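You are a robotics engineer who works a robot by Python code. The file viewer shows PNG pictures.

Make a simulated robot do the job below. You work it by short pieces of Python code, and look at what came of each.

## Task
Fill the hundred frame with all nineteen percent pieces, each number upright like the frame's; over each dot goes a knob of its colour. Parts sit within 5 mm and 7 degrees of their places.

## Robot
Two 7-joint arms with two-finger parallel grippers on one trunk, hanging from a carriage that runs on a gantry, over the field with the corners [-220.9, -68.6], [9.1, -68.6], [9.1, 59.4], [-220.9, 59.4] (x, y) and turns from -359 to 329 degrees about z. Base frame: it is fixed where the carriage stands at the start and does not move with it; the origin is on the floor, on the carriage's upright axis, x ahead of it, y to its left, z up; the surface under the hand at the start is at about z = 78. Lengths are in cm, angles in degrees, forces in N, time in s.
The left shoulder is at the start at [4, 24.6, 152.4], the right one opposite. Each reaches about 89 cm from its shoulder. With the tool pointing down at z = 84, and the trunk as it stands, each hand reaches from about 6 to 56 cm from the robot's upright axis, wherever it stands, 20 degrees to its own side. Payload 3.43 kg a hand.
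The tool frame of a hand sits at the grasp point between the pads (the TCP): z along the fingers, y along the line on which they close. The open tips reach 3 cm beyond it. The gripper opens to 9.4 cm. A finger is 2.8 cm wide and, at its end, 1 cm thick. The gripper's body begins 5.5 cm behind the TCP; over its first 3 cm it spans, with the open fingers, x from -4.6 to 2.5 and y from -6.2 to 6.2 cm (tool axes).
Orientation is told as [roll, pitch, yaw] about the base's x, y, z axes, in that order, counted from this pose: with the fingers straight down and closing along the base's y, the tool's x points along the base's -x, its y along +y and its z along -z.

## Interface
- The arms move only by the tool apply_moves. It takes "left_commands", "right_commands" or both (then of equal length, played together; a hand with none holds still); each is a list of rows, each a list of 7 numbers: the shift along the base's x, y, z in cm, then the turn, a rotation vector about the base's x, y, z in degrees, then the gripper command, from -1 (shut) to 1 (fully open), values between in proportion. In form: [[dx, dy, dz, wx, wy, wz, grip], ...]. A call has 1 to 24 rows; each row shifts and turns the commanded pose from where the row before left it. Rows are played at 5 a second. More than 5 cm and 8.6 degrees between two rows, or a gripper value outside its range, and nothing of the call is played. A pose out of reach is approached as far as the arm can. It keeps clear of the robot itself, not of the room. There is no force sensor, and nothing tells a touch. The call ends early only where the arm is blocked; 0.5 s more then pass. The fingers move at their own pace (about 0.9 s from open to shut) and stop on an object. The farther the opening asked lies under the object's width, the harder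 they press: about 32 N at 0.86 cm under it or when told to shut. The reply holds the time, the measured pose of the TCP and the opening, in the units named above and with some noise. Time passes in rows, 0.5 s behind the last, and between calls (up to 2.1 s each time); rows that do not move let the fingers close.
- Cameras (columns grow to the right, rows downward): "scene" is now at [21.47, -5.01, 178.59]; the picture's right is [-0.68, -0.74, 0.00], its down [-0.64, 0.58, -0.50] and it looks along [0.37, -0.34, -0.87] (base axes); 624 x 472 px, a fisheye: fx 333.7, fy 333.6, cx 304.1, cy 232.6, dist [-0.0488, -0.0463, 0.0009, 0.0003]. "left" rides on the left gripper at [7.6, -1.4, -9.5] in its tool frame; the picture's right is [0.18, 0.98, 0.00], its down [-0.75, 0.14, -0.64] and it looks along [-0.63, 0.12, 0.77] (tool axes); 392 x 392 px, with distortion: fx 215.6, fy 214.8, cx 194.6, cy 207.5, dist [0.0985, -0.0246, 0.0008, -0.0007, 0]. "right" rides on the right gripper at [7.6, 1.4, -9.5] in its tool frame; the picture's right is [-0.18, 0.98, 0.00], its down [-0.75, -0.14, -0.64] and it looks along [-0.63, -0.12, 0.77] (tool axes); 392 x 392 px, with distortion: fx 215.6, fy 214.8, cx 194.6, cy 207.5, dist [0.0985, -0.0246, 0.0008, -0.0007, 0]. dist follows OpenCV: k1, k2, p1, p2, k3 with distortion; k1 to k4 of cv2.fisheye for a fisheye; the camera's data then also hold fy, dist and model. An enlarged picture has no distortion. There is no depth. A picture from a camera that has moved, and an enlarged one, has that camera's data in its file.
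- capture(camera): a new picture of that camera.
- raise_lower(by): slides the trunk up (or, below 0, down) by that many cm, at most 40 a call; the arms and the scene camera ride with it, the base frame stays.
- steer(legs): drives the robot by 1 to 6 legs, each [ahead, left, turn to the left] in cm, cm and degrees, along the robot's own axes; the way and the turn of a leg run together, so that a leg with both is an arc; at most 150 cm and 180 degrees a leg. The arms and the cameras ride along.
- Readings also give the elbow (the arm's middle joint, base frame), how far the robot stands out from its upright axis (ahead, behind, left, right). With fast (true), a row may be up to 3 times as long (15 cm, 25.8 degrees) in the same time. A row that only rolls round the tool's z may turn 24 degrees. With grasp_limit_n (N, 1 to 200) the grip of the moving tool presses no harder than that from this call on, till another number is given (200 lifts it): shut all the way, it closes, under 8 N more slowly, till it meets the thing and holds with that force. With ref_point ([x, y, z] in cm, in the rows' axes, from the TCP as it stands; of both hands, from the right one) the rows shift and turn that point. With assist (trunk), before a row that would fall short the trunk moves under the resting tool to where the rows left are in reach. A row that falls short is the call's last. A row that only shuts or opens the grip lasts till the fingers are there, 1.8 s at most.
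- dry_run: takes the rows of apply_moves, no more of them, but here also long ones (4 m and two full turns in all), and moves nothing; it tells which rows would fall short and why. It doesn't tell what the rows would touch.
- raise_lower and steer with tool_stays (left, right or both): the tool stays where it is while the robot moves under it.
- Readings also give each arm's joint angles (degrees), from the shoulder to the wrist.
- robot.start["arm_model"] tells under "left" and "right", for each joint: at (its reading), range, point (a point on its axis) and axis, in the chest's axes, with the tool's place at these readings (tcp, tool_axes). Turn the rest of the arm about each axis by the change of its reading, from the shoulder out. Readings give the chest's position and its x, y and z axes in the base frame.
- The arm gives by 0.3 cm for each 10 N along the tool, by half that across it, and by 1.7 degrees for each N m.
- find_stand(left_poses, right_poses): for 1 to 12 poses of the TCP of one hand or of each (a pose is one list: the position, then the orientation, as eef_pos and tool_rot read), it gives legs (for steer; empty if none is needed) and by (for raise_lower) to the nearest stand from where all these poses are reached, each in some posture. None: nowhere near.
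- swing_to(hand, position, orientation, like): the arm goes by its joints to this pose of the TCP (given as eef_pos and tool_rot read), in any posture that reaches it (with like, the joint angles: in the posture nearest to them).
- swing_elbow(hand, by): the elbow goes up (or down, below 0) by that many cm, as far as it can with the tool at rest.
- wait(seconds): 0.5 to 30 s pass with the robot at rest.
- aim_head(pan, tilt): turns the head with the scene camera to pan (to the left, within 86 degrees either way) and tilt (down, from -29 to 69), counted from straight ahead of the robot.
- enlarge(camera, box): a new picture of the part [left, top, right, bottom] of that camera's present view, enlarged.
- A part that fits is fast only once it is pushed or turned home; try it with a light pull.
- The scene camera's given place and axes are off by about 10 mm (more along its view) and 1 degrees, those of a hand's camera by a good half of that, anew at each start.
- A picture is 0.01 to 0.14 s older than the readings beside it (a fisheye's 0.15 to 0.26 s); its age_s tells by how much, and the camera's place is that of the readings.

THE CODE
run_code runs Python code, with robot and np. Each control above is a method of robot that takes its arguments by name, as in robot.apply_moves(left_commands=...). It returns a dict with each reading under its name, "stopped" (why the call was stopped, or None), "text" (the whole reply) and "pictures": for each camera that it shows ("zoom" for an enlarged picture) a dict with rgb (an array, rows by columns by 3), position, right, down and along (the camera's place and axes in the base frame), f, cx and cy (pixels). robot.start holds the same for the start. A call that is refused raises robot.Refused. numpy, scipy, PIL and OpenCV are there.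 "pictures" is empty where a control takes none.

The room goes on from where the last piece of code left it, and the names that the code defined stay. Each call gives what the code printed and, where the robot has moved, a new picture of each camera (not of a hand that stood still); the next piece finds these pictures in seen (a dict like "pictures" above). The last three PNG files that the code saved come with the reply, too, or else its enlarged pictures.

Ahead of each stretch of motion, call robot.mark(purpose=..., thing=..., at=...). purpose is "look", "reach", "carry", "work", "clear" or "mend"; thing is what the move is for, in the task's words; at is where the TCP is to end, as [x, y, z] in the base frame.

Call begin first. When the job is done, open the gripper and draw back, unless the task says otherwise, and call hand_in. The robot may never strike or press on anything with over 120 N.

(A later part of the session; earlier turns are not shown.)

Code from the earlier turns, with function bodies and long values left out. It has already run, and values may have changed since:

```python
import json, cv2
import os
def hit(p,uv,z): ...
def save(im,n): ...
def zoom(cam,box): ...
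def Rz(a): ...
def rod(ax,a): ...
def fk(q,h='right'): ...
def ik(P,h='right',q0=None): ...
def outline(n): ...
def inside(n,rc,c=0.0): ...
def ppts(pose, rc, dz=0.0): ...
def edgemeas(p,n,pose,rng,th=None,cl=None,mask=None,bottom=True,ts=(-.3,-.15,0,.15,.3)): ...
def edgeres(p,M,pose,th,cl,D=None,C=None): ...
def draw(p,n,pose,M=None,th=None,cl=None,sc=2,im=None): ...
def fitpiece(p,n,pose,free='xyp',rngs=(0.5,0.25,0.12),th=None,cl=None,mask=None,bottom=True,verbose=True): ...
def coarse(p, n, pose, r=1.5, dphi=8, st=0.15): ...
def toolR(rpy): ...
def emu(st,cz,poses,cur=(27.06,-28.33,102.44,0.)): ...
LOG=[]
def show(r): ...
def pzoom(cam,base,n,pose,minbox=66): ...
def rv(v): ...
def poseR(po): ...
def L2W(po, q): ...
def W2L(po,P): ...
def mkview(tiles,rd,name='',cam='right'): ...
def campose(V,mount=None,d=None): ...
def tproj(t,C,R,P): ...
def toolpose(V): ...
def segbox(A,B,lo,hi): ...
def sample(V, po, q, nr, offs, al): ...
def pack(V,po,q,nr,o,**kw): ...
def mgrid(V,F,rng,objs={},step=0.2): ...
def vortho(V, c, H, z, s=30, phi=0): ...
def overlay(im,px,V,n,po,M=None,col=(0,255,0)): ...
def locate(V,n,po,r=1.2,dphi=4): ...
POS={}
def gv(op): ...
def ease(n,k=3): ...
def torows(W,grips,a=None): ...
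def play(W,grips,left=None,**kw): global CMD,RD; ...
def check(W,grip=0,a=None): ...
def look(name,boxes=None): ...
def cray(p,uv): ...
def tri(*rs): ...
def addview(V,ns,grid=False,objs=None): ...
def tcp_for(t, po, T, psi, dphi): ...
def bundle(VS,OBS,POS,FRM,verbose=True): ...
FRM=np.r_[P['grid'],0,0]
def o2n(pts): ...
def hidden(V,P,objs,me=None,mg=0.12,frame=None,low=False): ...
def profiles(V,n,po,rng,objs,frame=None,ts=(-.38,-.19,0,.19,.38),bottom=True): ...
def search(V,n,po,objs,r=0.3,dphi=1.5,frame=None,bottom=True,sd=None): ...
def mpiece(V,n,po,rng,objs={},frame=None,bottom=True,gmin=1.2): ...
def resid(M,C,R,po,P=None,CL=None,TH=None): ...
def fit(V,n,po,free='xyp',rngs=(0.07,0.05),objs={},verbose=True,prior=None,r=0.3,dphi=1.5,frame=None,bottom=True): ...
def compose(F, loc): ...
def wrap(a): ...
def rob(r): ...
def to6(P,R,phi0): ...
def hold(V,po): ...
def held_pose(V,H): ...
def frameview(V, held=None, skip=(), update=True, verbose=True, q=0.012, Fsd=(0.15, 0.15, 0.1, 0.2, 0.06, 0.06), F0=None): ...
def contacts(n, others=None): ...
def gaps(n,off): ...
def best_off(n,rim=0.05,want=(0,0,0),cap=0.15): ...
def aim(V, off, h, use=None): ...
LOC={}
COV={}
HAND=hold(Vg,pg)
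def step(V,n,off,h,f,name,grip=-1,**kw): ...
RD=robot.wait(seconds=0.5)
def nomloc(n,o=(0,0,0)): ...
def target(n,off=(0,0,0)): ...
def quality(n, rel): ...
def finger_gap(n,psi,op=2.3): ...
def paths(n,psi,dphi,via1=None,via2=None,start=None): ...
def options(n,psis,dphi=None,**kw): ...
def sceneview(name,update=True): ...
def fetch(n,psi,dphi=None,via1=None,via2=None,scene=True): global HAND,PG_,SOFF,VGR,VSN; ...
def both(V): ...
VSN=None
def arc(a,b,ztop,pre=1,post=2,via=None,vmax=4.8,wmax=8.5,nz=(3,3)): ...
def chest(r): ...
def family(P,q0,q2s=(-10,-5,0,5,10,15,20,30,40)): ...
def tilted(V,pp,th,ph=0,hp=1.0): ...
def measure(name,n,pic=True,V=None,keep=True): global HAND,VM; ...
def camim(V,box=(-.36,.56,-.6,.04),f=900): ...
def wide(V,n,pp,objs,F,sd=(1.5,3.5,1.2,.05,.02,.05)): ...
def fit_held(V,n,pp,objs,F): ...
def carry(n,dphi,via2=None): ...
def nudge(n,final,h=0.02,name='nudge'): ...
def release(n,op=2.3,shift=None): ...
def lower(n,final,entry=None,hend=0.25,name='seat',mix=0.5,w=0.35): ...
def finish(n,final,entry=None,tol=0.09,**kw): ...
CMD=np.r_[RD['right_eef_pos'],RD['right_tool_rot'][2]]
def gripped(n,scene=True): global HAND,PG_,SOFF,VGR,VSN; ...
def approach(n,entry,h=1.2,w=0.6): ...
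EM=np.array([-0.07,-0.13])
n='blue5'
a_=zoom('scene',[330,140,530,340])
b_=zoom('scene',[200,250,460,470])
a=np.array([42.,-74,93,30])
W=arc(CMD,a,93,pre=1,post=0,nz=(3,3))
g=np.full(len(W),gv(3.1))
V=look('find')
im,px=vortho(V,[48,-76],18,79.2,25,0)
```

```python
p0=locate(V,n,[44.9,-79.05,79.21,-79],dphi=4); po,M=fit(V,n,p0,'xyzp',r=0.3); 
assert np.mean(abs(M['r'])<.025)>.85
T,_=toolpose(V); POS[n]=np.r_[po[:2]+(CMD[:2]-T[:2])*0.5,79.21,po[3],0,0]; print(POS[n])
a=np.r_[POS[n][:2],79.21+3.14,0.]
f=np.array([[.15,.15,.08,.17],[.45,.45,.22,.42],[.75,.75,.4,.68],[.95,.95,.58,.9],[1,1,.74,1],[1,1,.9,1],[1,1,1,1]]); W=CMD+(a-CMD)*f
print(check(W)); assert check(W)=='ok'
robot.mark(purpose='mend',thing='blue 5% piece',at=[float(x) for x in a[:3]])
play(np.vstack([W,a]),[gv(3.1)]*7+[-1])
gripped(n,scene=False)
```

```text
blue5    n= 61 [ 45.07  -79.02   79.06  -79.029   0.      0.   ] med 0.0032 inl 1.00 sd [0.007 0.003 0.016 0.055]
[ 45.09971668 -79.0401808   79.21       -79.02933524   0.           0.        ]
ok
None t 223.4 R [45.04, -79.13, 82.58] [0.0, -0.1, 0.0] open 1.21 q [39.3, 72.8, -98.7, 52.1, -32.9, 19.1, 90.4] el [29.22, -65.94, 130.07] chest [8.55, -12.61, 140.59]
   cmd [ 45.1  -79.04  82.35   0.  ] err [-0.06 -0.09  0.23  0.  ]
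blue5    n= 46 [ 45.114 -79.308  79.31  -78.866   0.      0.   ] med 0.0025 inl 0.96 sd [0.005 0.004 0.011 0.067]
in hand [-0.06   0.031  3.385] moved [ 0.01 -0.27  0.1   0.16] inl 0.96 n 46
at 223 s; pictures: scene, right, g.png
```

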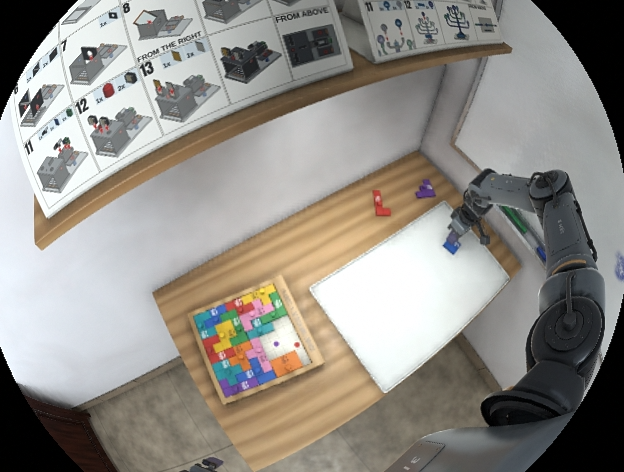

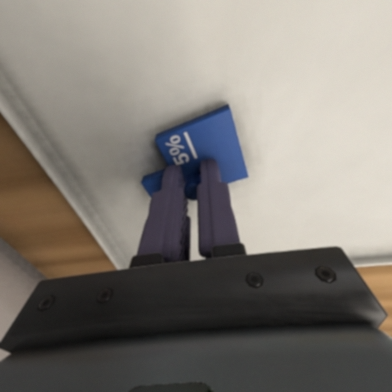

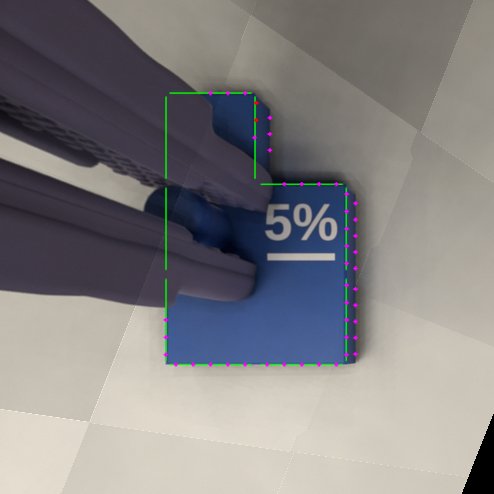

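```python
src16=r'''
def lift(n):
    play([CMD+[0,0,z,0] for z in (0.3,0.9,1.8,2.8,3.5)],-1)
    assert RD['right_opening']>1.05,'lost'
def carry(n,dphi,via2=None,lifted=None):
    V=VGR; po=PG_; T,_=toolpose(V); name='%s %s%% piece'%(n[:-1],n[-1])
    off=best_off(n); t=target(n,off); t[2]+=1.45; d=dphi+wrap(t[3]-po[3]-dphi)
    goal=np.r_[t[:3]-Rz(d)@(po[:3]-T)-poseR(FRM)@np.r_[EM,0],CMD[3]+d]; mid=(CMD[:2]+goal[:2])/2
    robot.mark(purpose='carry',thing=name,at=[float(goal[0]),float(goal[1]),float(goal[2]-1.45)])
    if not lifted: lift(n)
    for via,vm in ((via2,4.4),(mid+[5,0],4.4),(mid+[9,0],4.4),(mid+[-4,0],4.4),(via2,3.5)):
        W=arc(CMD,goal,88.0,pre=0,post=2,via=via,vmax=vm,wmax=8.5); c=check(W,-1)
        if c=='ok': break
        print('   via',via,vm,c[:120])
    assert c=='ok','no way found'
    play(np.vstack([W,W[-1]]) if len(W)!=24 else W,-1); assert RD['right_opening']>1.05,'lost'
    V=measure('hov_'+n,n,keep=False); print('best offset',(best_off(n)*[10,10,1]).round(2),gaps(n,best_off(n)))
    both(V)
'''
exec(src16)
robot.mark(purpose='carry',thing='blue 5% piece',at=[50.8,-19.8,83.6])
lift(n)
V=look('lifted'); pp=held_pose(V,HAND); ph,M,th=fit_held(V,n,pp,{},None); print(th,(ph-pp).round(2),np.mean(abs(M['r'])<.025))
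save(camim(V),'o.png')
```

```text
None t 224.8 R [44.98, -78.88, 85.66] [0.1, 0.0, 0.1] open 1.21 q [42.2, 78.5, -97.1, 59.7, -36.9, 16.2, 89.2] el [28.24, -67.37, 133.37] chest [8.67, -12.56, 140.51]
   cmd [ 45.1  -79.04  85.85   0.  ] err [-0.12  0.16 -0.19  0.1 ]
   moved in the hand (about tool x,y,z; shift) [ 0.02 -0.9  -0.18  0.    0.    0.01] score 0.544 vs 0.535
0.9 [ 0.01  0.   -0.01  0.08  0.1  -0.38] 1.0
at 225 s; pictures: scene, right, o.png
```

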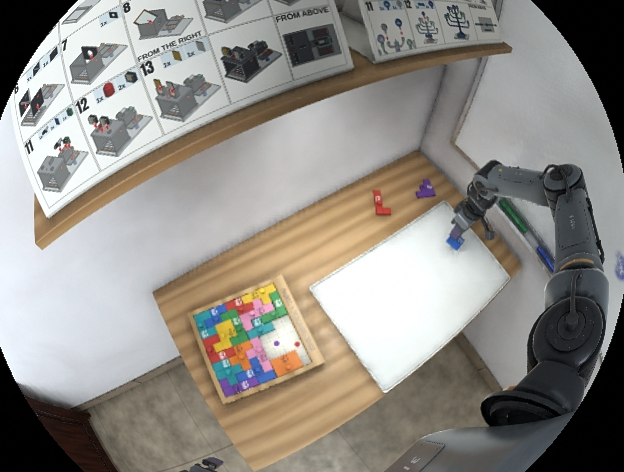

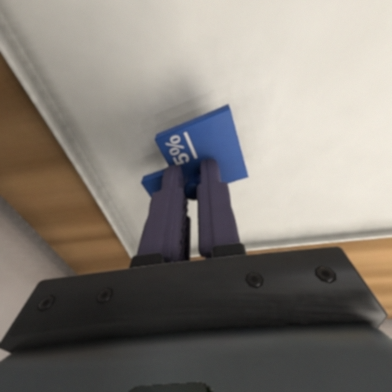

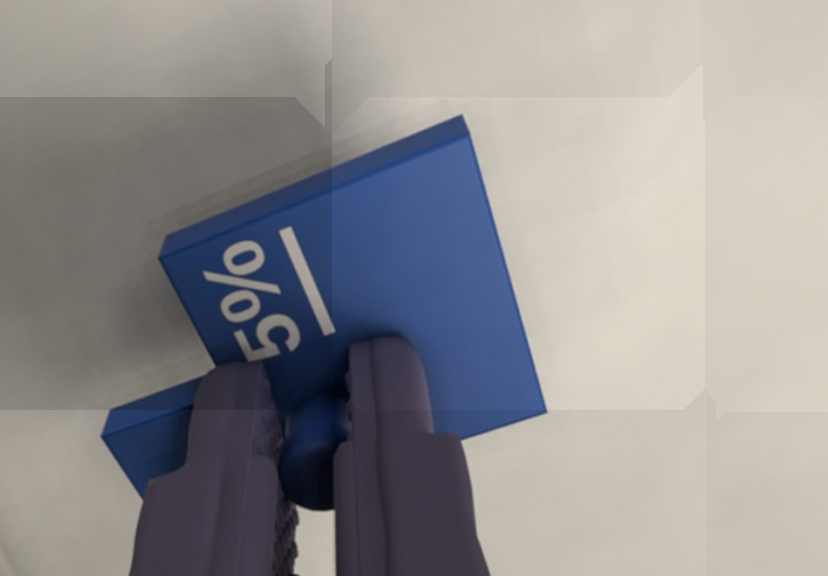

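```python
EM=np.array([-0.09,-0.11])
carry(n,FRM[3]-POS[n][3],lifted=True)
```

```text
None t 230.1 R [50.6, -19.75, 84.97] [0.0, 0.1, 161.4] open 1.21 q [63.6, 27.3, -106.5, 87.6, -59.8, -22.2, -4.2] el [46.36, -43.97, 125.49] chest [8.63, -12.52, 140.31]
   cmd [ 50.8  -19.85  85.12 161.27] err [-0.2   0.1  -0.15  0.13]
frame [ 0.053 -0.199  0.183 -0.045  0.005 -0.005] sd [0.007 0.012 0.011 0.04 ] | grid 6/1.00; teal6 37/0.73 [-0.45  0.19 -0.54]; red6 29/1.00 [-0.81 -0.05 -0.01]; yellow6 17/1.00 [-1.25  0.36  0.06]; blue6 19/0.74 [-0.4   0.11  0.44]; orange5 55/0.91 [-0.55 -0.58  0.04]; green6 35/1.00 [-1.87 -0.29  0.08]; red4 18/1.00 [-2.05 -0.78  0.  ]; pink5 35/0.94 [ 0.05 -0.47  0.08]; teal4 41/1.00 [-0.04 -0.99  0.02]; pink6 61/0.97 [-1.88 -0.12  0.38]; yellow5 9/1.00 [-0.98 -0.26  0.63]; green5 41/0.80 [ 0.19  0.54 -0.03]
blue5 rigid (dr,dc,h mm; deg) [-1.3  -2.12 13.55  0.12] seen [-1.23 -2.11 13.61  0.13] n 46 inl 1.00 th 0 tilt [-0.04 -0.26] corners 13.6..13.8 gaps {'teal4': -0.68, 'green5': 3.13, 'rim': 1.49}
   arm off its command (mm) [-2.25 -2.15 -0.95]
best offset [ 0.02 -1.29 -0.09] {'teal4': 0.66, 'green5': 2.4, 'rim': 0.22}
at 230 s; pictures: scene, right, o.png
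```

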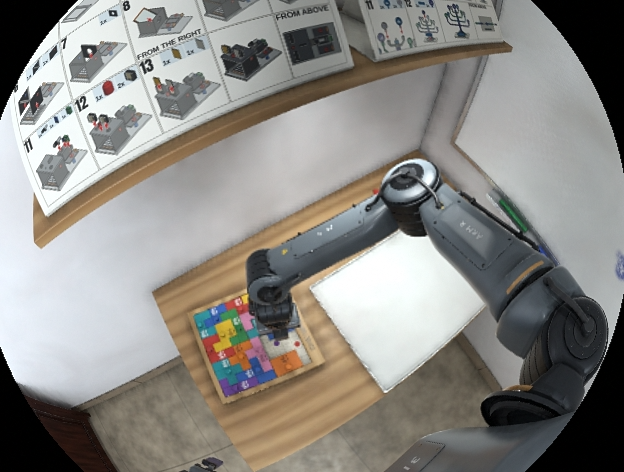

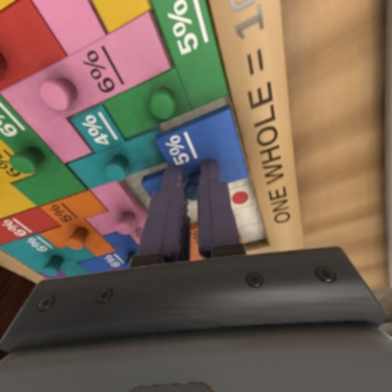

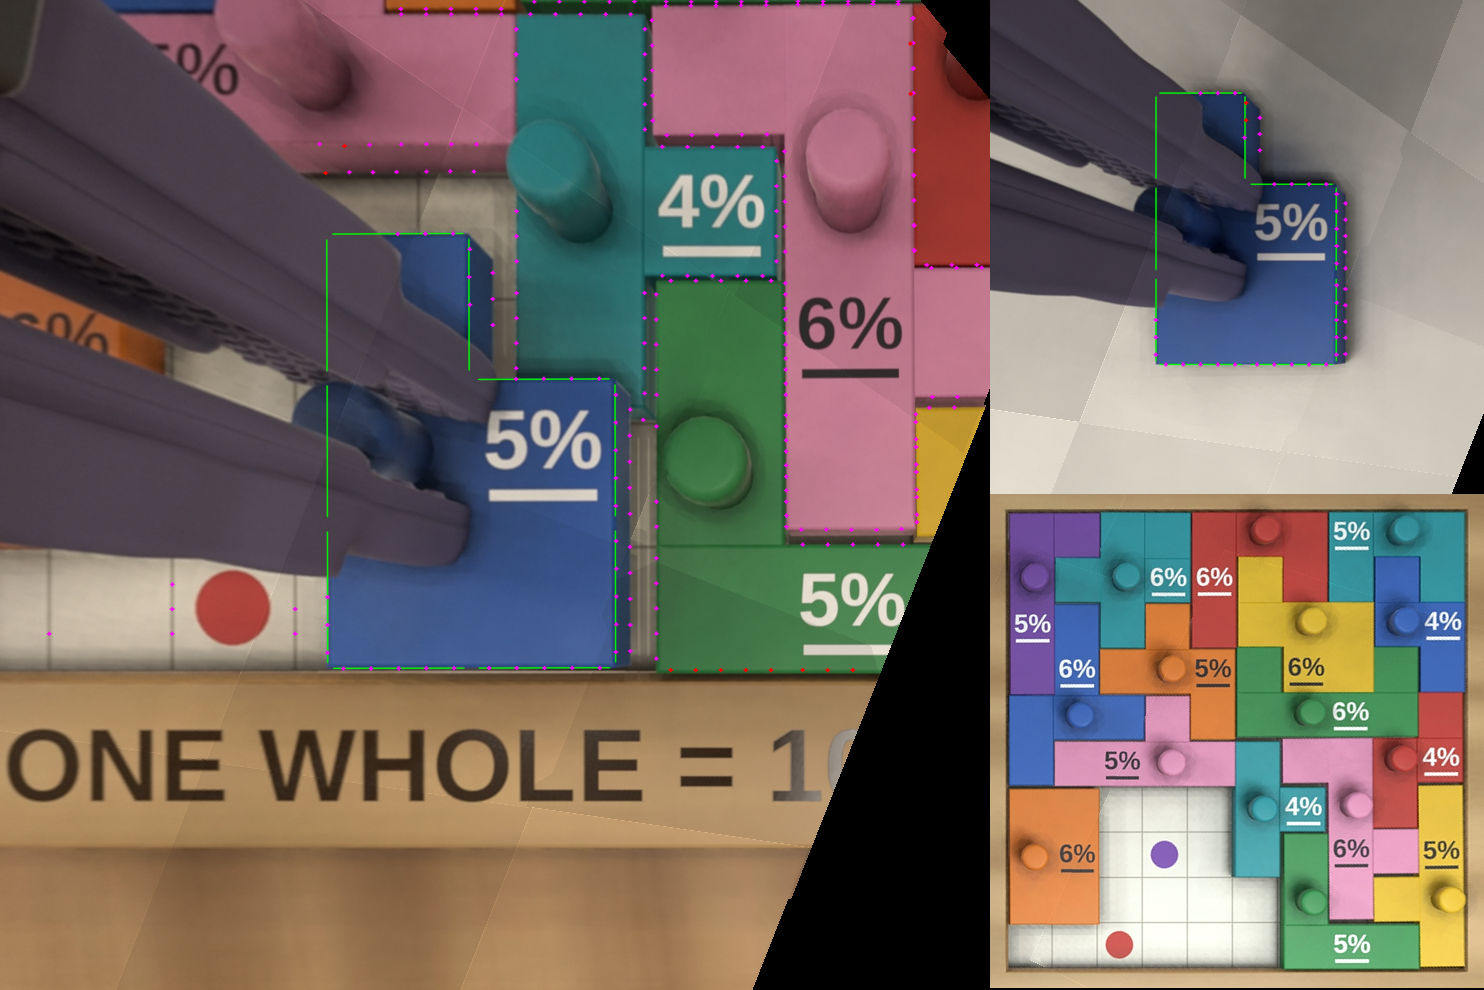

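```python
finish(n,[0.02,0.07,0.0],[0.02,-0.2,0.0],w=0.6,hend=0.25,tol=0.1)
def emu2(dy,poses):
    W=[CMD+[0,0,4,0]]+[np.array(p,float)-[0,dy,0,0] for p in poses]; return check(W)
p6=POS['purple6']; r5=POS['red5']; t6=target('purple6'); t5=target('red5'); print(p6,r5,t6,t5)
for dy in (-18,-21,-24):
    print(dy,emu2(dy,[(60,-60,88,180),(p6[0],p6[1],87,201),(p6[0],p6[1],82,201),(p6[0],p6[1],87,201),(t6[0],t6[1],88,127.5),(t6[0],t6[1],83.6,127.5)])[:150])
```

```text
None t 231.6 R [51.03, -19.79, 83.86] [0.0, 0.1, 161.4] open 1.21 q [62.8, 26.6, -106.9, 85.2, -58.4, -21.7, -5.8] el [45.97, -43.81, 125.18] chest [8.61, -12.52, 140.31]
   cmd [ 51.03 -19.97  84.01 161.14] err [ 0.    0.18 -0.15  0.26]
frame [ 0.123 -0.22   0.035  0.044  0.031  0.002] sd [0.007 0.013 0.011 0.046] | grid 7/1.00; teal6 22/0.59 [-0.4   0.26 -0.53]; red6 25/1.00 [-0.87 -0.06  0.01]; yellow6 15/1.00 [-1.21  0.33  0.05]; blue6 8/1.00 [-0.44  0.13  0.46]; orange5 49/0.90 [-0.56 -0.59  0.05]; green6 32/1.00 [-1.84 -0.33  0.06]; red4 16/1.00 [-1.99 -0.78  0.04]; pink5 33/0.94 [ 0.03 -0.49  0.1 ]; teal4 8/1.00 [-0.   -1.01  0.02]; pink6 61/0.97 [-1.86 -0.1   0.38]; yellow5 11/0.55 [-1.07 -0.15  0.56]; green5 35/0.83 [ 0.18  0.62 -0.08]
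   moved in the hand (about tool x,y,z; shift) [-0.23  0.31 -0.06  0.02  0.   -0.02] score 0.621 vs 0.614
blue5 rigid (dr,dc,h mm; deg) [-0.95  1.24  2.67  0.01] seen [-0.71  1.45  3.03  0.17] n 31 inl 1.00 th 0.4 tilt [-0.2  -0.37] corners 2.8..3.4 gaps {'teal4': -1.81, 'green5': -0.45, 'rim': 0.97}
   arm off its command (mm) [-2.75 -1.08 -0.72]
   miss [-0.91  0.75  0.53  0.17]
None t 232.1 R [50.99, -19.67, 83.66] [0.0, 0.1, 161.3] open 1.21 q [62.6, 26.5, -106.9, 84.8, -58.2, -21.8, -6.0] el [46.06, -44.09, 124.81] chest [8.63, -12.52, 140.31]
   cmd [ 51.03 -19.97  83.7  161.14] err [-0.04  0.3  -0.04  0.16]
None t 232.9 R [50.95, -19.64, 83.65] [0.0, 0.1, 161.4] open 2.33 q [62.6, 26.5, -106.9, 84.9, -58.2, -21.9, -6.0] el [46.06, -44.09, 124.81] chest [8.63, -12.52, 140.31]
   cmd [ 51.03 -19.97  83.7  161.14] err [-0.08  0.33 -0.05  0.26]
[ 65.46957841 -85.57220317  78.74057208 156.25670475   0.           0.        ] [  68.46311852  -67.00447798   78.74057208 -122.99762003    0.            0.        ] [ 48.69625408 -17.07737467  80.28197505  82.48594997   0.           0.        ] [ 45.68917062 -21.52230988  80.28197505  82.48594997   0.           0.        ]
-18 ok
-21 ok
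-24 ok
at 233 s; pictures: scene, right, o.png
```

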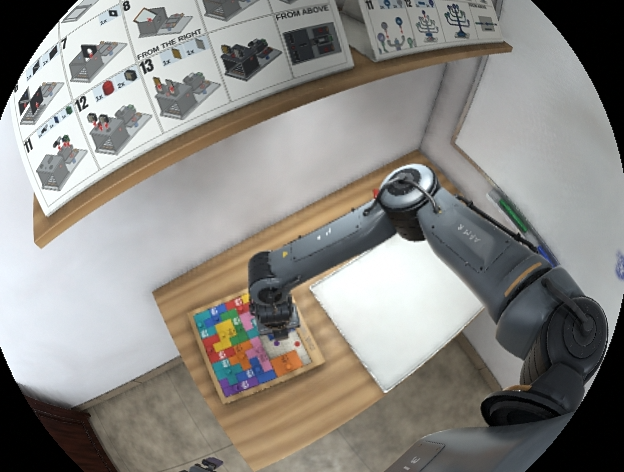

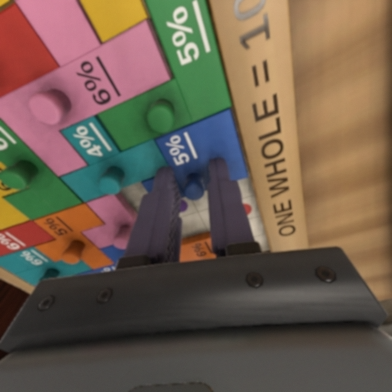

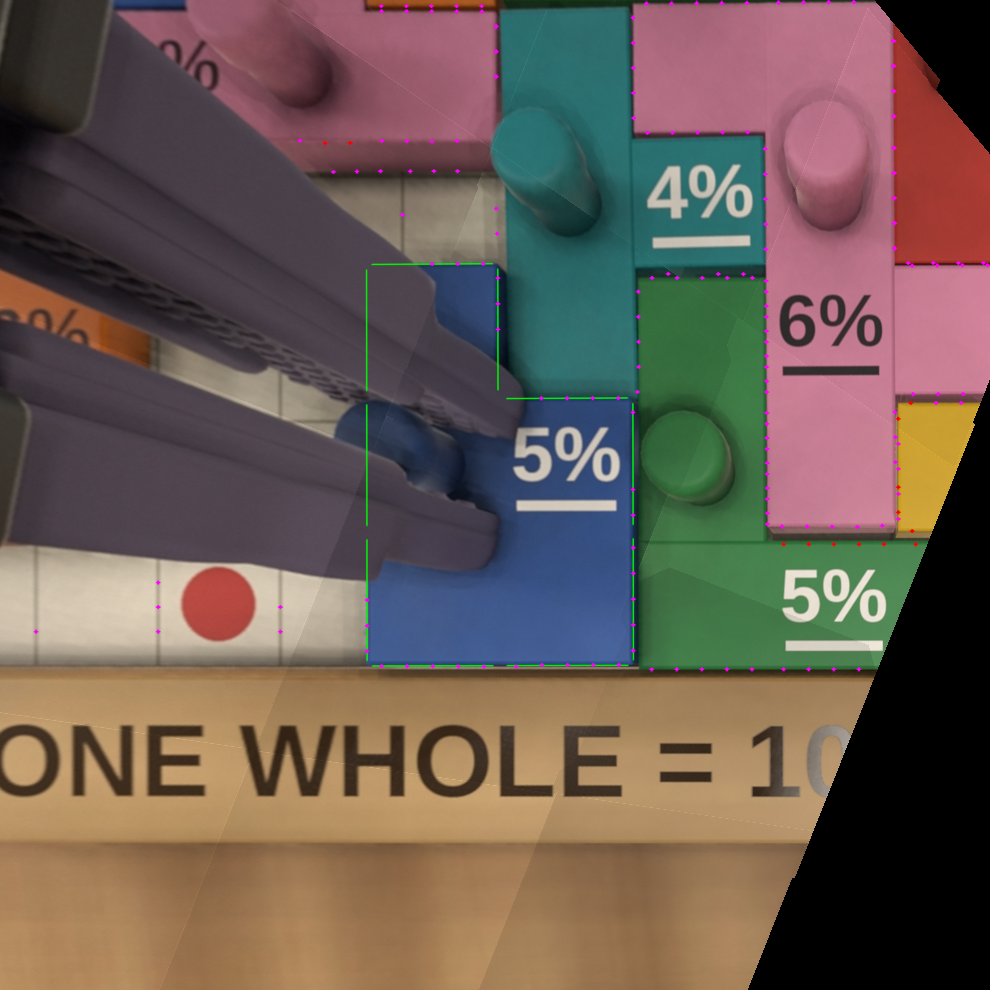

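```python
LOC['teal4']=np.array([-0.14,0.06,0.4]); COV['teal4']=np.diag([.05,.05,.5])**2
play([CMD+[0,0,2,0],CMD+[0,0,3.7,0],CMD+[0,0,4.4,0]],[gv(2.3),gv(2.3),gv(3.1)])
r0=RD
robot.mark(purpose='reach',thing='purple 6% piece',at=[65.5,-85.6,82.1])
RD=robot.steer(legs=[[-3.43,-20.72,0]]); show(RD)
c0,R0_=chest(r0); c1,R1_=chest(RD); dR=R1_@R0_.T; dyaw=np.degrees(np.arctan2(dR[1,0],dR[0,0]))
a_=np.r_[Rz(dyaw)@(CMD[:3]-c0)+c1,CMD[3]+dyaw]; b_=CMD+np.r_[np.array(RD['right_eef_pos'])-r0['right_eef_pos'],dyaw]; print(a_,b_,dyaw)
CMD=(a_+b_)/2; CMD[2]=W_z=88.1
VSN=sceneview('sc2') if False else VSN
options('purple6',[201,190])
```

```text
None t 234.0 R [50.98, -19.79, 87.99] [-0.1, 0.2, 161.3] open 3.11 q [66.0, 29.2, -104.5, 92.2, -63.9, -22.0, -1.3] el [46.5, -45.58, 126.89] chest [8.63, -12.52, 140.31]
   cmd [ 51.03 -19.97  88.1  161.14] err [-0.05  0.18 -0.11  0.16]
stopped in leg 1: the robot was blocked (the scanner: something stands in the base's way); the commanded pose is now the measured one t 237.9 R [50.87, -25.06, 88.02] [-0.1, 0.2, 161.3] open 3.11 q [66.0, 29.1, -104.5, 92.1, -63.9, -22.0, -1.3] el [46.76, -50.46, 127.15] chest [8.59, -17.74, 140.26]
[ 50.97577213 -25.26029383  88.05329445 161.04942219] [ 50.91795533 -25.24130069  88.13329445 161.04942219] -0.09324938734947293
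purple6 pick 201 place 127 rows 19 21 q 0.15 n 30 fingers 1.3 | 10 row 8, 9, 10, 11, 12 (row 8: joint 3 at its end (1 is at the shoulder); short by 1.7 cm and 1.0 degrees; anoth
purple6 pick 190 place 116 rows 19 21 q 0.15 n 31 fingers 1.2 | 10 row 8, 9, 10, 11, 12 (row 8: joint 3 at its end (1 is at the shoulder); short by 1.7 cm and 1.0 degrees; anoth
at 238 s; pictures: scene, right, left
```

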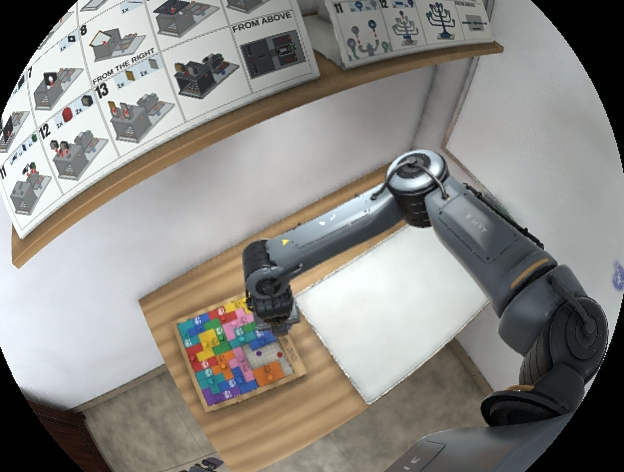

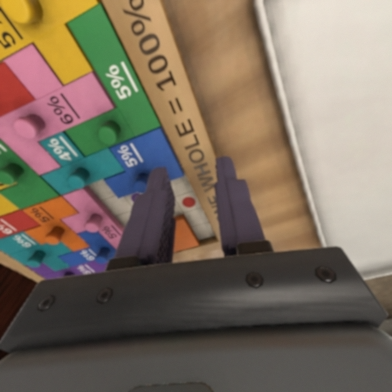

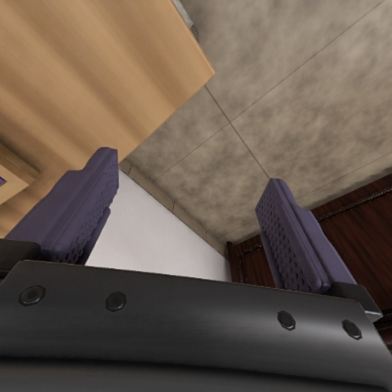

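```python
print(RD['text'])
print(robot.find_stand(right_poses=[[p6[0],p6[1],82.,0,0,-159.],[t6[0],t6[1],84,0,0,127.5],[r5[0],r5[1],82.,0,0,-30.],[t5[0],t5[1],84,0,0,175.]])['text'])
print(robot.find_stand(right_poses=[[p6[0],p6[1],82.,0,0,-159.]])['text'])
a_=zoom('scene',[150,330,430,472]); b_=zoom('scene',[380,280,600,472]); c_=robot.capture(camera='left')['pictures']['left']
save(np.hstack([a_['rgb'],b_['rgb']]),'o.png')
```

```text
clock: 237.9
left_eef_pos: [25.13, 10.36, 90.36]
left_tool_rot: [0.0, 0.0, 39.3]
left_opening: 9.42
left_joint angles: [-38.1, 7.9, -9.1, 129.7, 28.1, -91.0, 13.9]
left_elbow: [-10.15, 8.19, 112.01]
right_eef_pos: [50.87, -25.06, 88.02]
right_tool_rot: [-0.1, 0.2, 161.3]
right_opening: 3.11
right_joint angles: [66.0, 29.1, -104.5, 92.1, -63.9, -22.0, -1.3]
right_elbow: [46.76, -50.46, 127.15]
trunk travel left (down, up): [-55.6, 22.5]
robot x, y, heading: [8.4, -17.7, 9.2]
stands out: [49.5, 21.6, 34.7, 46.1]
chest position: [8.59, -17.74, 140.26]
chest axes: [[0.9868, 0.162, 0.0], [-0.162, 0.9868, 0.0], [0.0, 0.0, 1.0]]
head pan, tilt: [-42.5, 60.0]
stopped in leg 1: the robot was blocked (the scanner: something stands in the base's way); the commanded pose is now the measured one
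legs: []
by: -40.0
legs: [[-5.13, -34.31, 0.0]]
by: -20.0
at 238 s; pictures: scene, o.png
```

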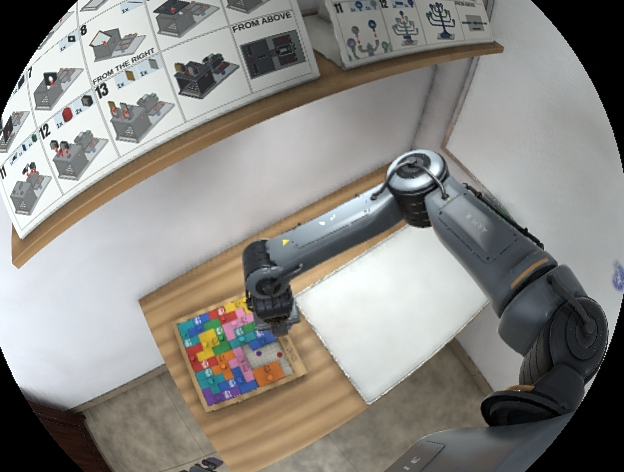

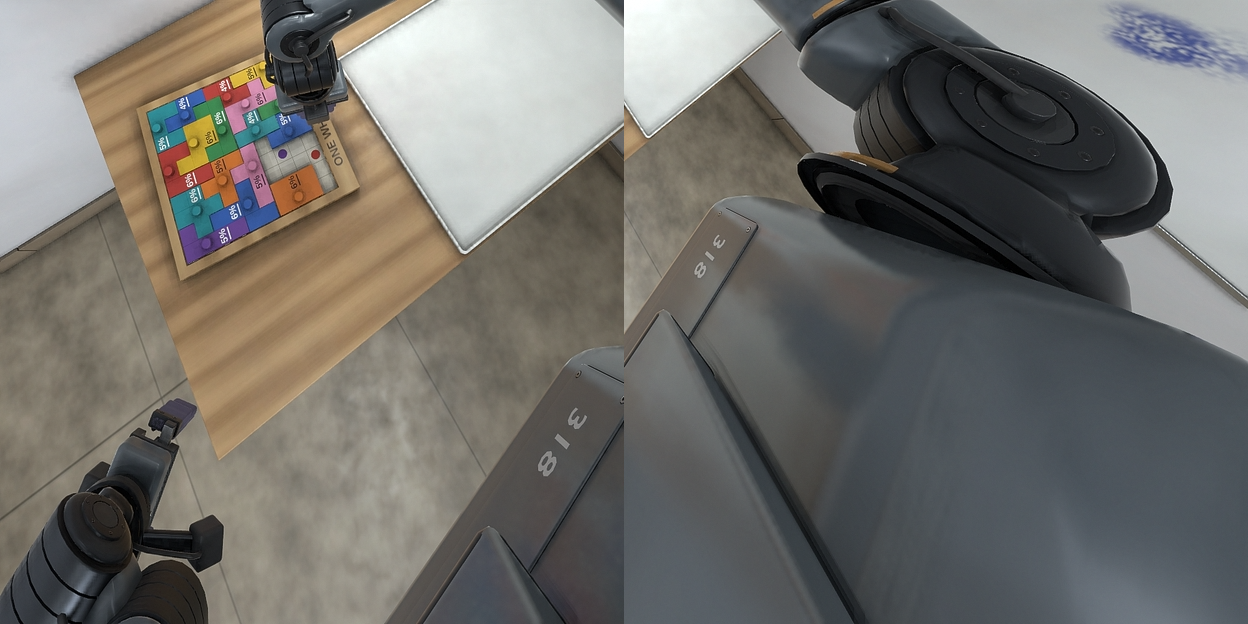

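```python
fs=sorted(os.listdir('.'),key=lambda f:os.path.getmtime(f)); print(len(fs),[f for f in fs if 'right' in f][:40])
```

```text
15 []
at 238 s; pictures: none, as the robot has not moved
```

```python
print(fs)
im=cv2.resize(np.clip(255*(robot.start['pictures']['right']['rgb'][:140]/255.)**0.6,0,255).astype(np.uint8),None,fx=3.5,fy=3.5,interpolation=cv2.INTER_CUBIC)
s_=cv2.resize(np.clip(255*(seen['scene']['rgb'][240:]/255.)**0.7,0,255).astype(np.uint8),(1372,510),interpolation=cv2.INTER_CUBIC)
save(np.vstack([im,s_]),'o.png')
# where does the visible trunk lie?
Sx=seen['scene']; print(Sx['position'])
for uv in ((420,445),(455,425),(440,460)): print(uv,[hit(Sx,np.array(uv,float),z).round(1).tolist() for z in (140,130,120,110,100,90)])
```

```text
['now.json', 'printed.txt', 'o3.png', 'o2.png', 'vis.py', 'mov.py', 'vis2.py', 'vis3.py', 'job.py', 'o.png', '.new', '.shown', '.mark', 'pics', '.link']
[ 30.58 -19.31 166.46]
(420, 445) [[21.7, -24.7, 140.0], [18.3, -26.7, 130.0], [14.9, -28.7, 120.0], [11.6, -30.7, 110.0], [8.2, -32.8, 100.0], [4.8, -34.8, 90.0]]
(455, 425) [[20.9, -28.1, 140.0], [17.2, -31.4, 130.0], [13.5, -34.7, 120.0], [9.9, -38.0, 110.0], [6.2, -41.3, 100.0], [2.6, -44.6, 90.0]]
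(440, 460) [[18.9, -25.2, 140.0], [14.5, -27.4, 130.0], [10.1, -29.6, 120.0], [5.7, -31.9, 110.0], [1.3, -34.1, 100.0], [-3.1, -36.3, 90.0]]
at 238 s; pictures: o.png
```

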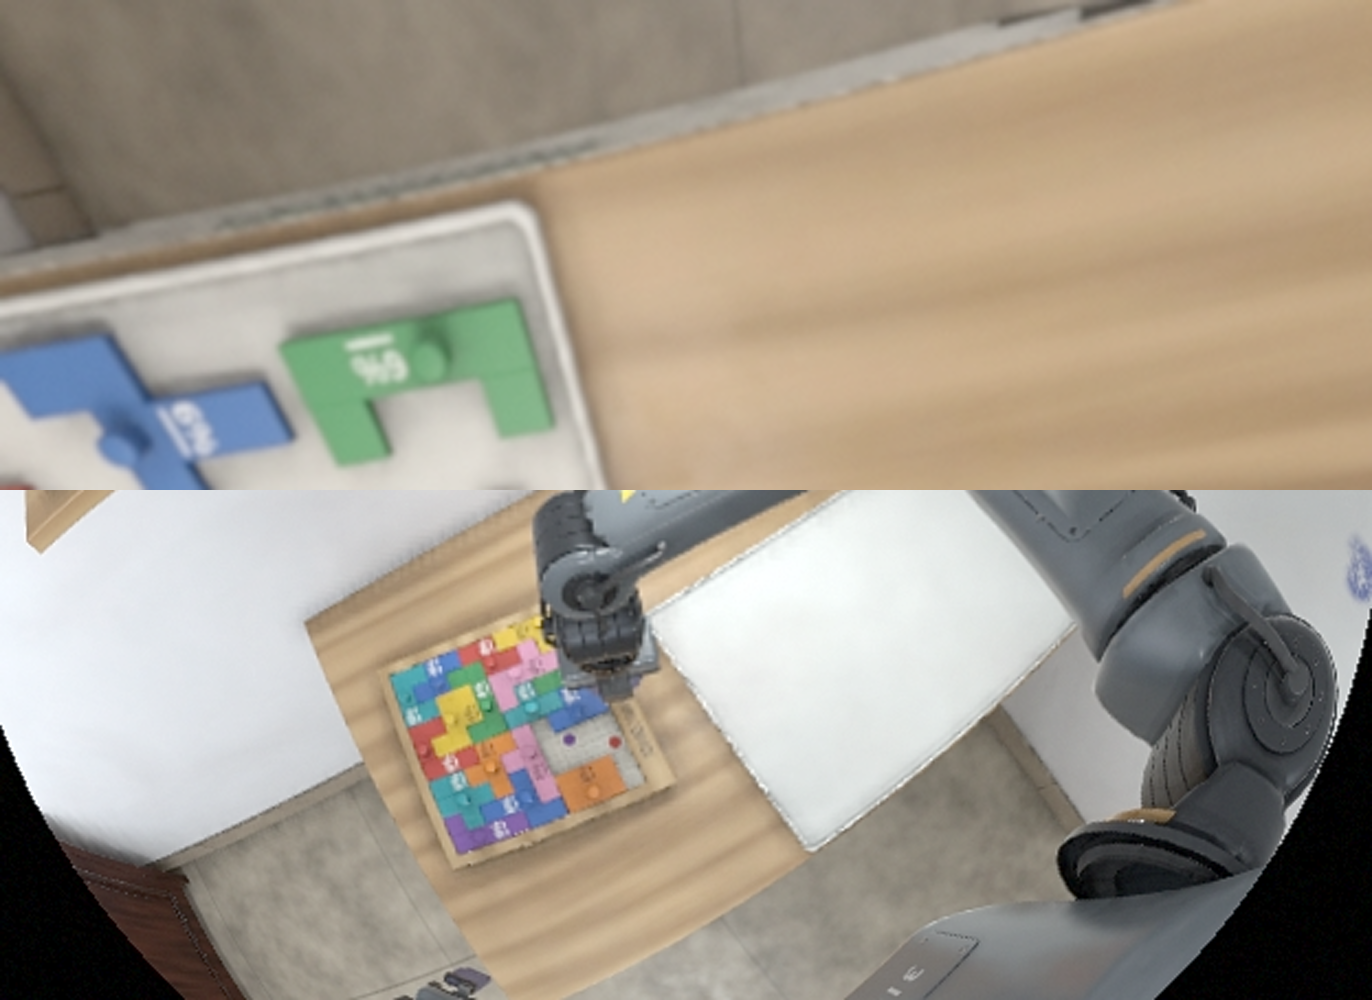

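```python
robot.mark(purpose='look',thing='the way of the robot to the right',at=[float(x) for x in CMD[:3]])
r=robot.aim_head(pan=-86,tilt=5); print(r['stopped'])
p=robot.capture(camera='scene')['pictures']['scene']; print(p['position'],p['along'])
save(cv2.resize(p['rgb'],None,fx=1.6,fy=1.6,interpolation=cv2.INTER_CUBIC),'o.png')
```

```text
None
[ 26.84 -25.65 175.9 ] [ 0.2308 -0.9692 -0.0859]
at 240 s; pictures: scene, o.png
```

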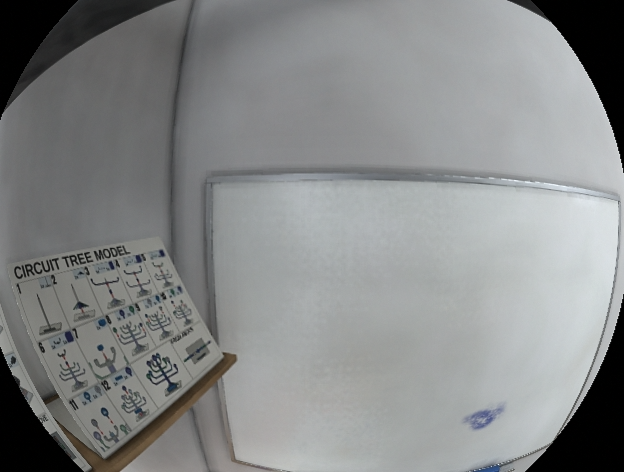

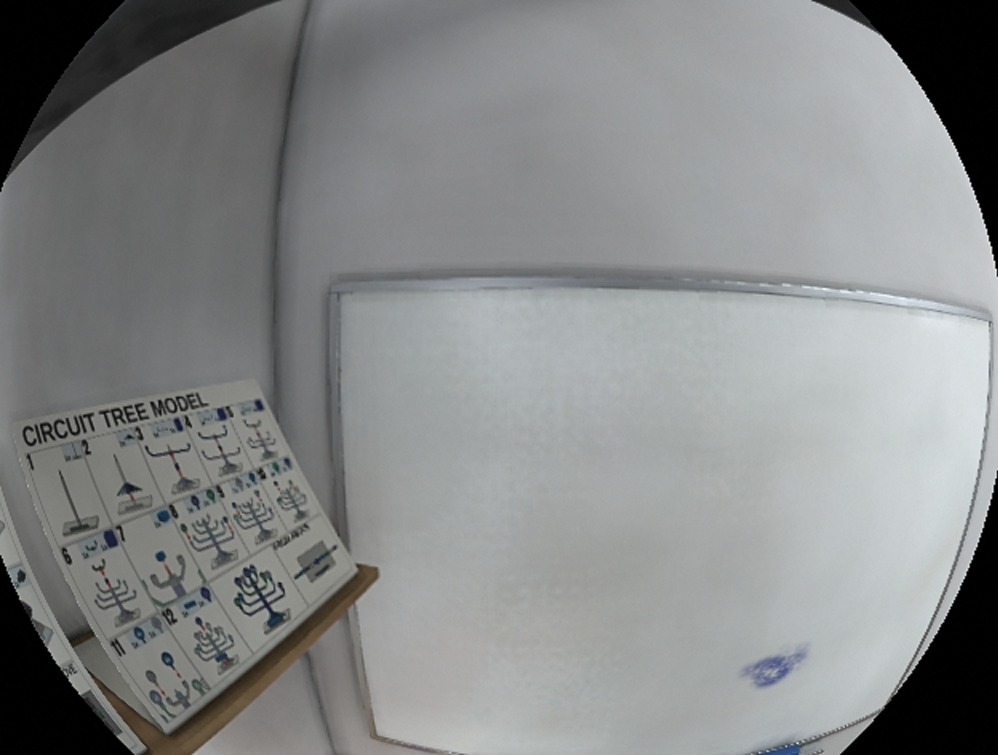

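```python
r=robot.aim_head(pan=-25,tilt=62)
robot.mark(purpose='reach',thing='purple 6% piece',at=[65.5,-85.6,82.1])
r0=r
RD=robot.steer(legs=[[-2.6,-15.6,0]]); show(RD)
```

```text
stopped in leg 1: the robot was blocked (the scanner: something stands in the base's way); the commanded pose is now the measured one t 243.2 R [50.87, -25.07, 88.01] [-0.1, 0.2, 161.3] open 3.11 q [66.0, 29.1, -104.5, 92.1, -63.9, -22.0, -1.3] el [46.64, -50.49, 127.29] chest [8.59, -17.74, 140.26]
at 243 s; pictures: scene
```

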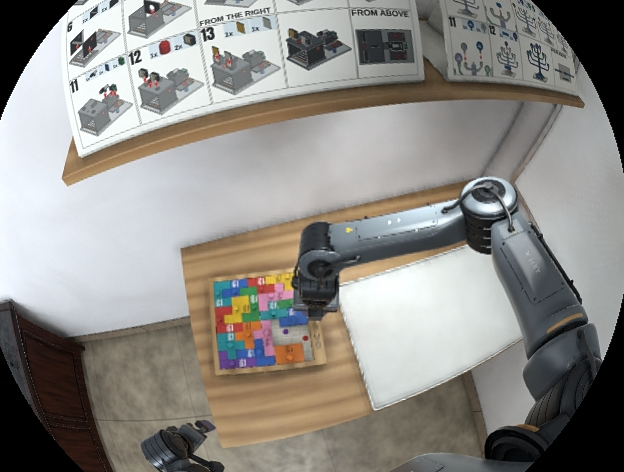

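```python
CMD=np.r_[RD['right_eef_pos'],RD['right_tool_rot'][2]]
RD=robot.steer(legs=[[-8.0,3.2,25],[-13.5,-19.8,0]]); show(RD); print(RD['robot x, y, heading'],RD['left_eef_pos'],RD['stands out'])
```

```text
stopped in leg 1: the robot was blocked (the scanner: something stands in the base's way); the commanded pose is now the measured one t 248.0 R [46.12, -13.21, 87.89] [-0.1, 0.2, 176.5] open 3.11 q [66.0, 29.2, -104.5, 92.1, -63.9, -22.0, -1.3] el [48.52, -39.06, 126.95] chest [3.27, -17.22, 140.39]
[3.81, -17.19, 24.8] [11.87, 14.16, 90.42] [49.5, 21.6, 34.7, 46.1]
at 248 s; pictures: scene, right, left
```

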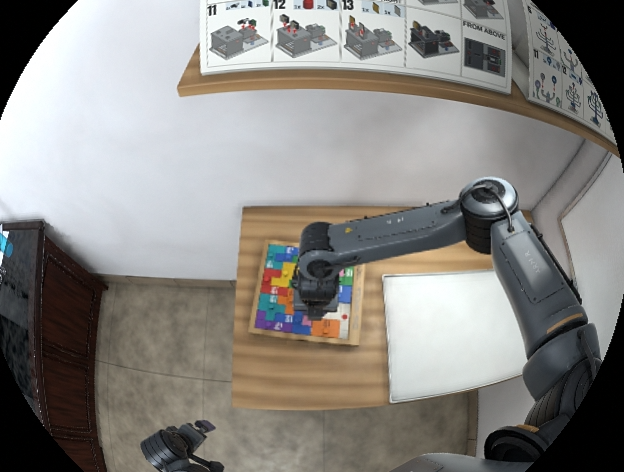

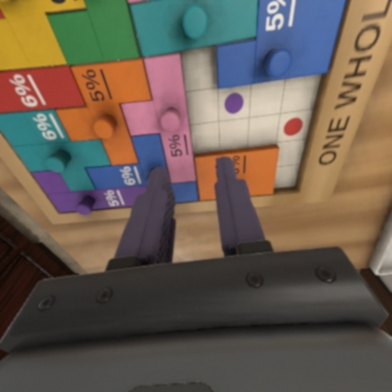

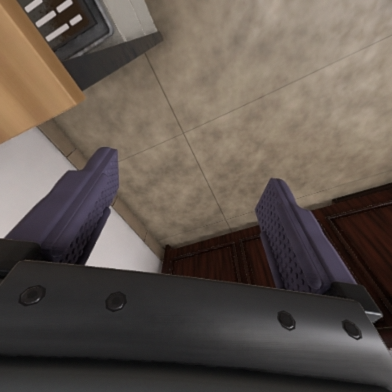

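```python
CMD=np.r_[RD['right_eef_pos'],RD['right_tool_rot'][2]]
from PIL import Image
P={}
for c in ['scene','left','right']:
    r=robot.capture(camera=c); P[c]=r['pictures'][c]
    print(c,{k:np.round(v,2).tolist() for k,v in P[c].items() if k in('position','along','right','down')})
    im=Image.fromarray(P[c]['rgb']); im=im.resize((im.width*2,im.height*2),Image.LANCZOS); im.save(f'{c}_now.png')
print(robot.start['text'] if 'text' in robot.start else robot.start.keys())
```

```text
scene {'position': [25.04, -10.79, 166.2], 'right': [-0.01, -1.0, 0.0], 'down': [-0.88, 0.01, -0.47], 'along': [0.47, -0.0, -0.88]}
left {'position': [8.63, 7.18, 99.8], 'right': [-0.91, 0.42, 0.0], 'down': [0.32, 0.7, 0.64], 'along': [0.27, 0.58, -0.77]}
right {'position': [53.61, -15.23, 97.45], 'right': [-0.24, -0.97, -0.0], 'down': [-0.75, 0.19, 0.64], 'along': [-0.62, 0.16, -0.77]}
clock: 0.0
left_eef_pos: [38.87, -4.89, 111.48]
left_tool_rot: [0.0, 0.1, 0.0]
left_opening: 9.42
left_joint angles: [12.5, -6.4, -43.8, 97.8, 11.1, -111.7, 33.7]
left_elbow: [13.46, 18.65, 120.21]
right_eef_pos: [27.02, -28.37, 102.4]
right_tool_rot: [0.0, -0.1, 0.0]
right_opening: 9.37
right_joint angles: [-21.5, 16.8, -16.4, 120.0, 63.8, -100.0, -41.8]
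right_elbow: [-5.36, -33.68, 120.88]
trunk travel left (down, up): [-67.7, 10.4]
robot x, y, heading: [0.36, -0.55, -0.3]
stands out: [44.2, 12.2, 31.0, 40.5]
chest position: [0.02, 0.0, 152.53]
chest axes: [[1.0, 0.0, 0.0], [0.0, 1.0, 0.0], [0.0, 0.0, 1.0]]
head pan, tilt: [-42.5, 60.0]
at 248 s; pictures: scene_now.png, left_now.png, right_now.png
```

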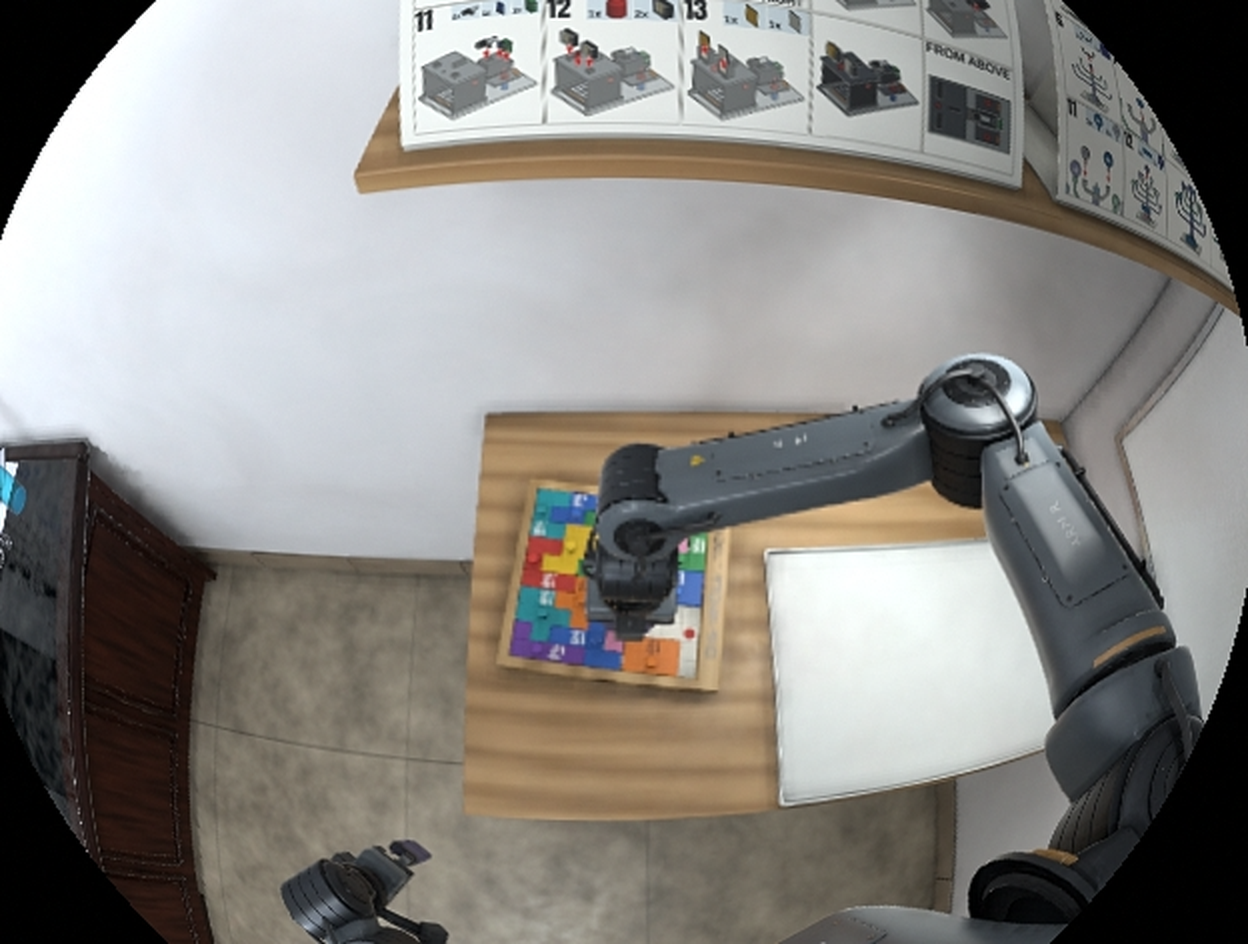

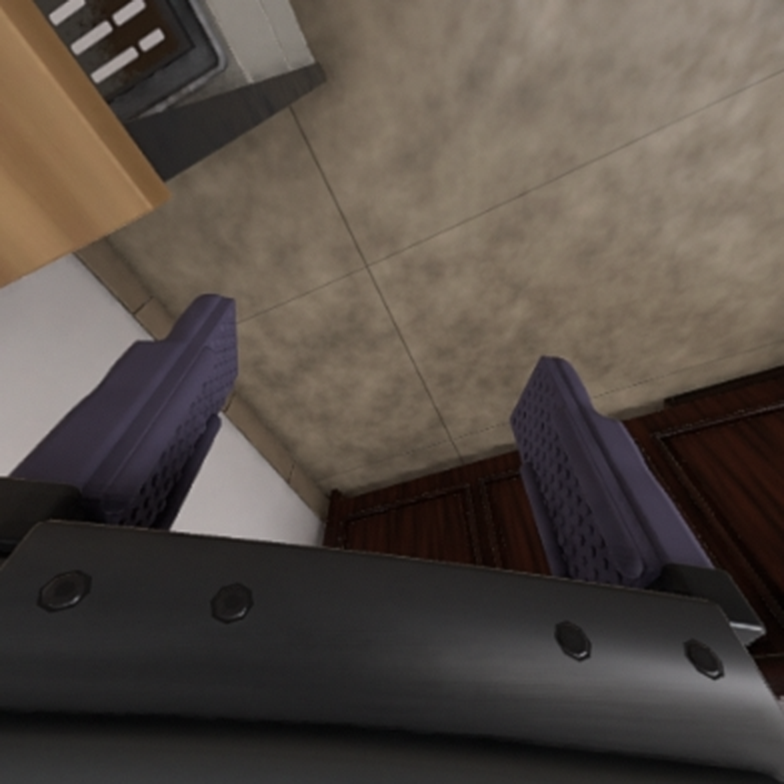

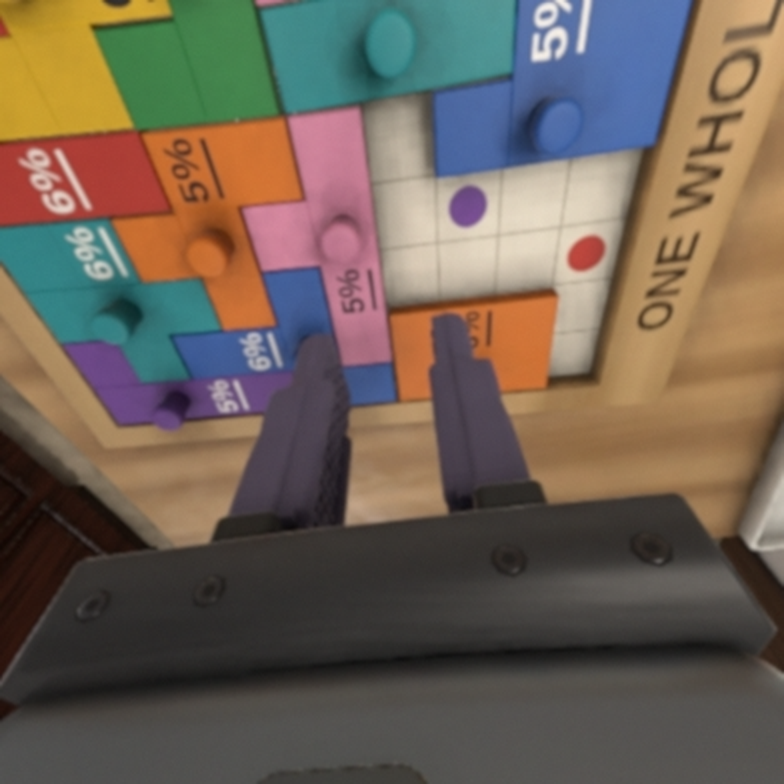

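```python
S0=robot.start['pictures']['scene'] if 'pictures' in robot.start else None
im=Image.fromarray(S0['rgb']); im=im.resize((im.width*2,im.height*2),Image.LANCZOS); im.save('s0.png')
import os,glob
print(sorted(glob.glob('*.png'),key=os.path.getmtime)[-15:])
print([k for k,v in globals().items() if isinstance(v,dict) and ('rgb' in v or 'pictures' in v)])
try:
    d=robot.find_stand(right_poses=[[65.47,-85.57,82.0,0,0,201-360],[68.46,-67,82,0,0,-30],[48.7,-17.08,83.6,0,0,127],[45.69,-21.52,83.6,0,0,175]])
    print(d['text'])
except Exception as e: print(e)
```

```text
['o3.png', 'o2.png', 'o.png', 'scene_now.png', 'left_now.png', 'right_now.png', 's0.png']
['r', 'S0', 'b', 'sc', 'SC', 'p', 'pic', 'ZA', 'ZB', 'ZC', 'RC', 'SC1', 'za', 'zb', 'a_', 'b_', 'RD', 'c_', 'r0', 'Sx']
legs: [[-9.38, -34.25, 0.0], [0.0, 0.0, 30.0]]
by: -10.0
at 248 s; pictures: scene, s0.png
```

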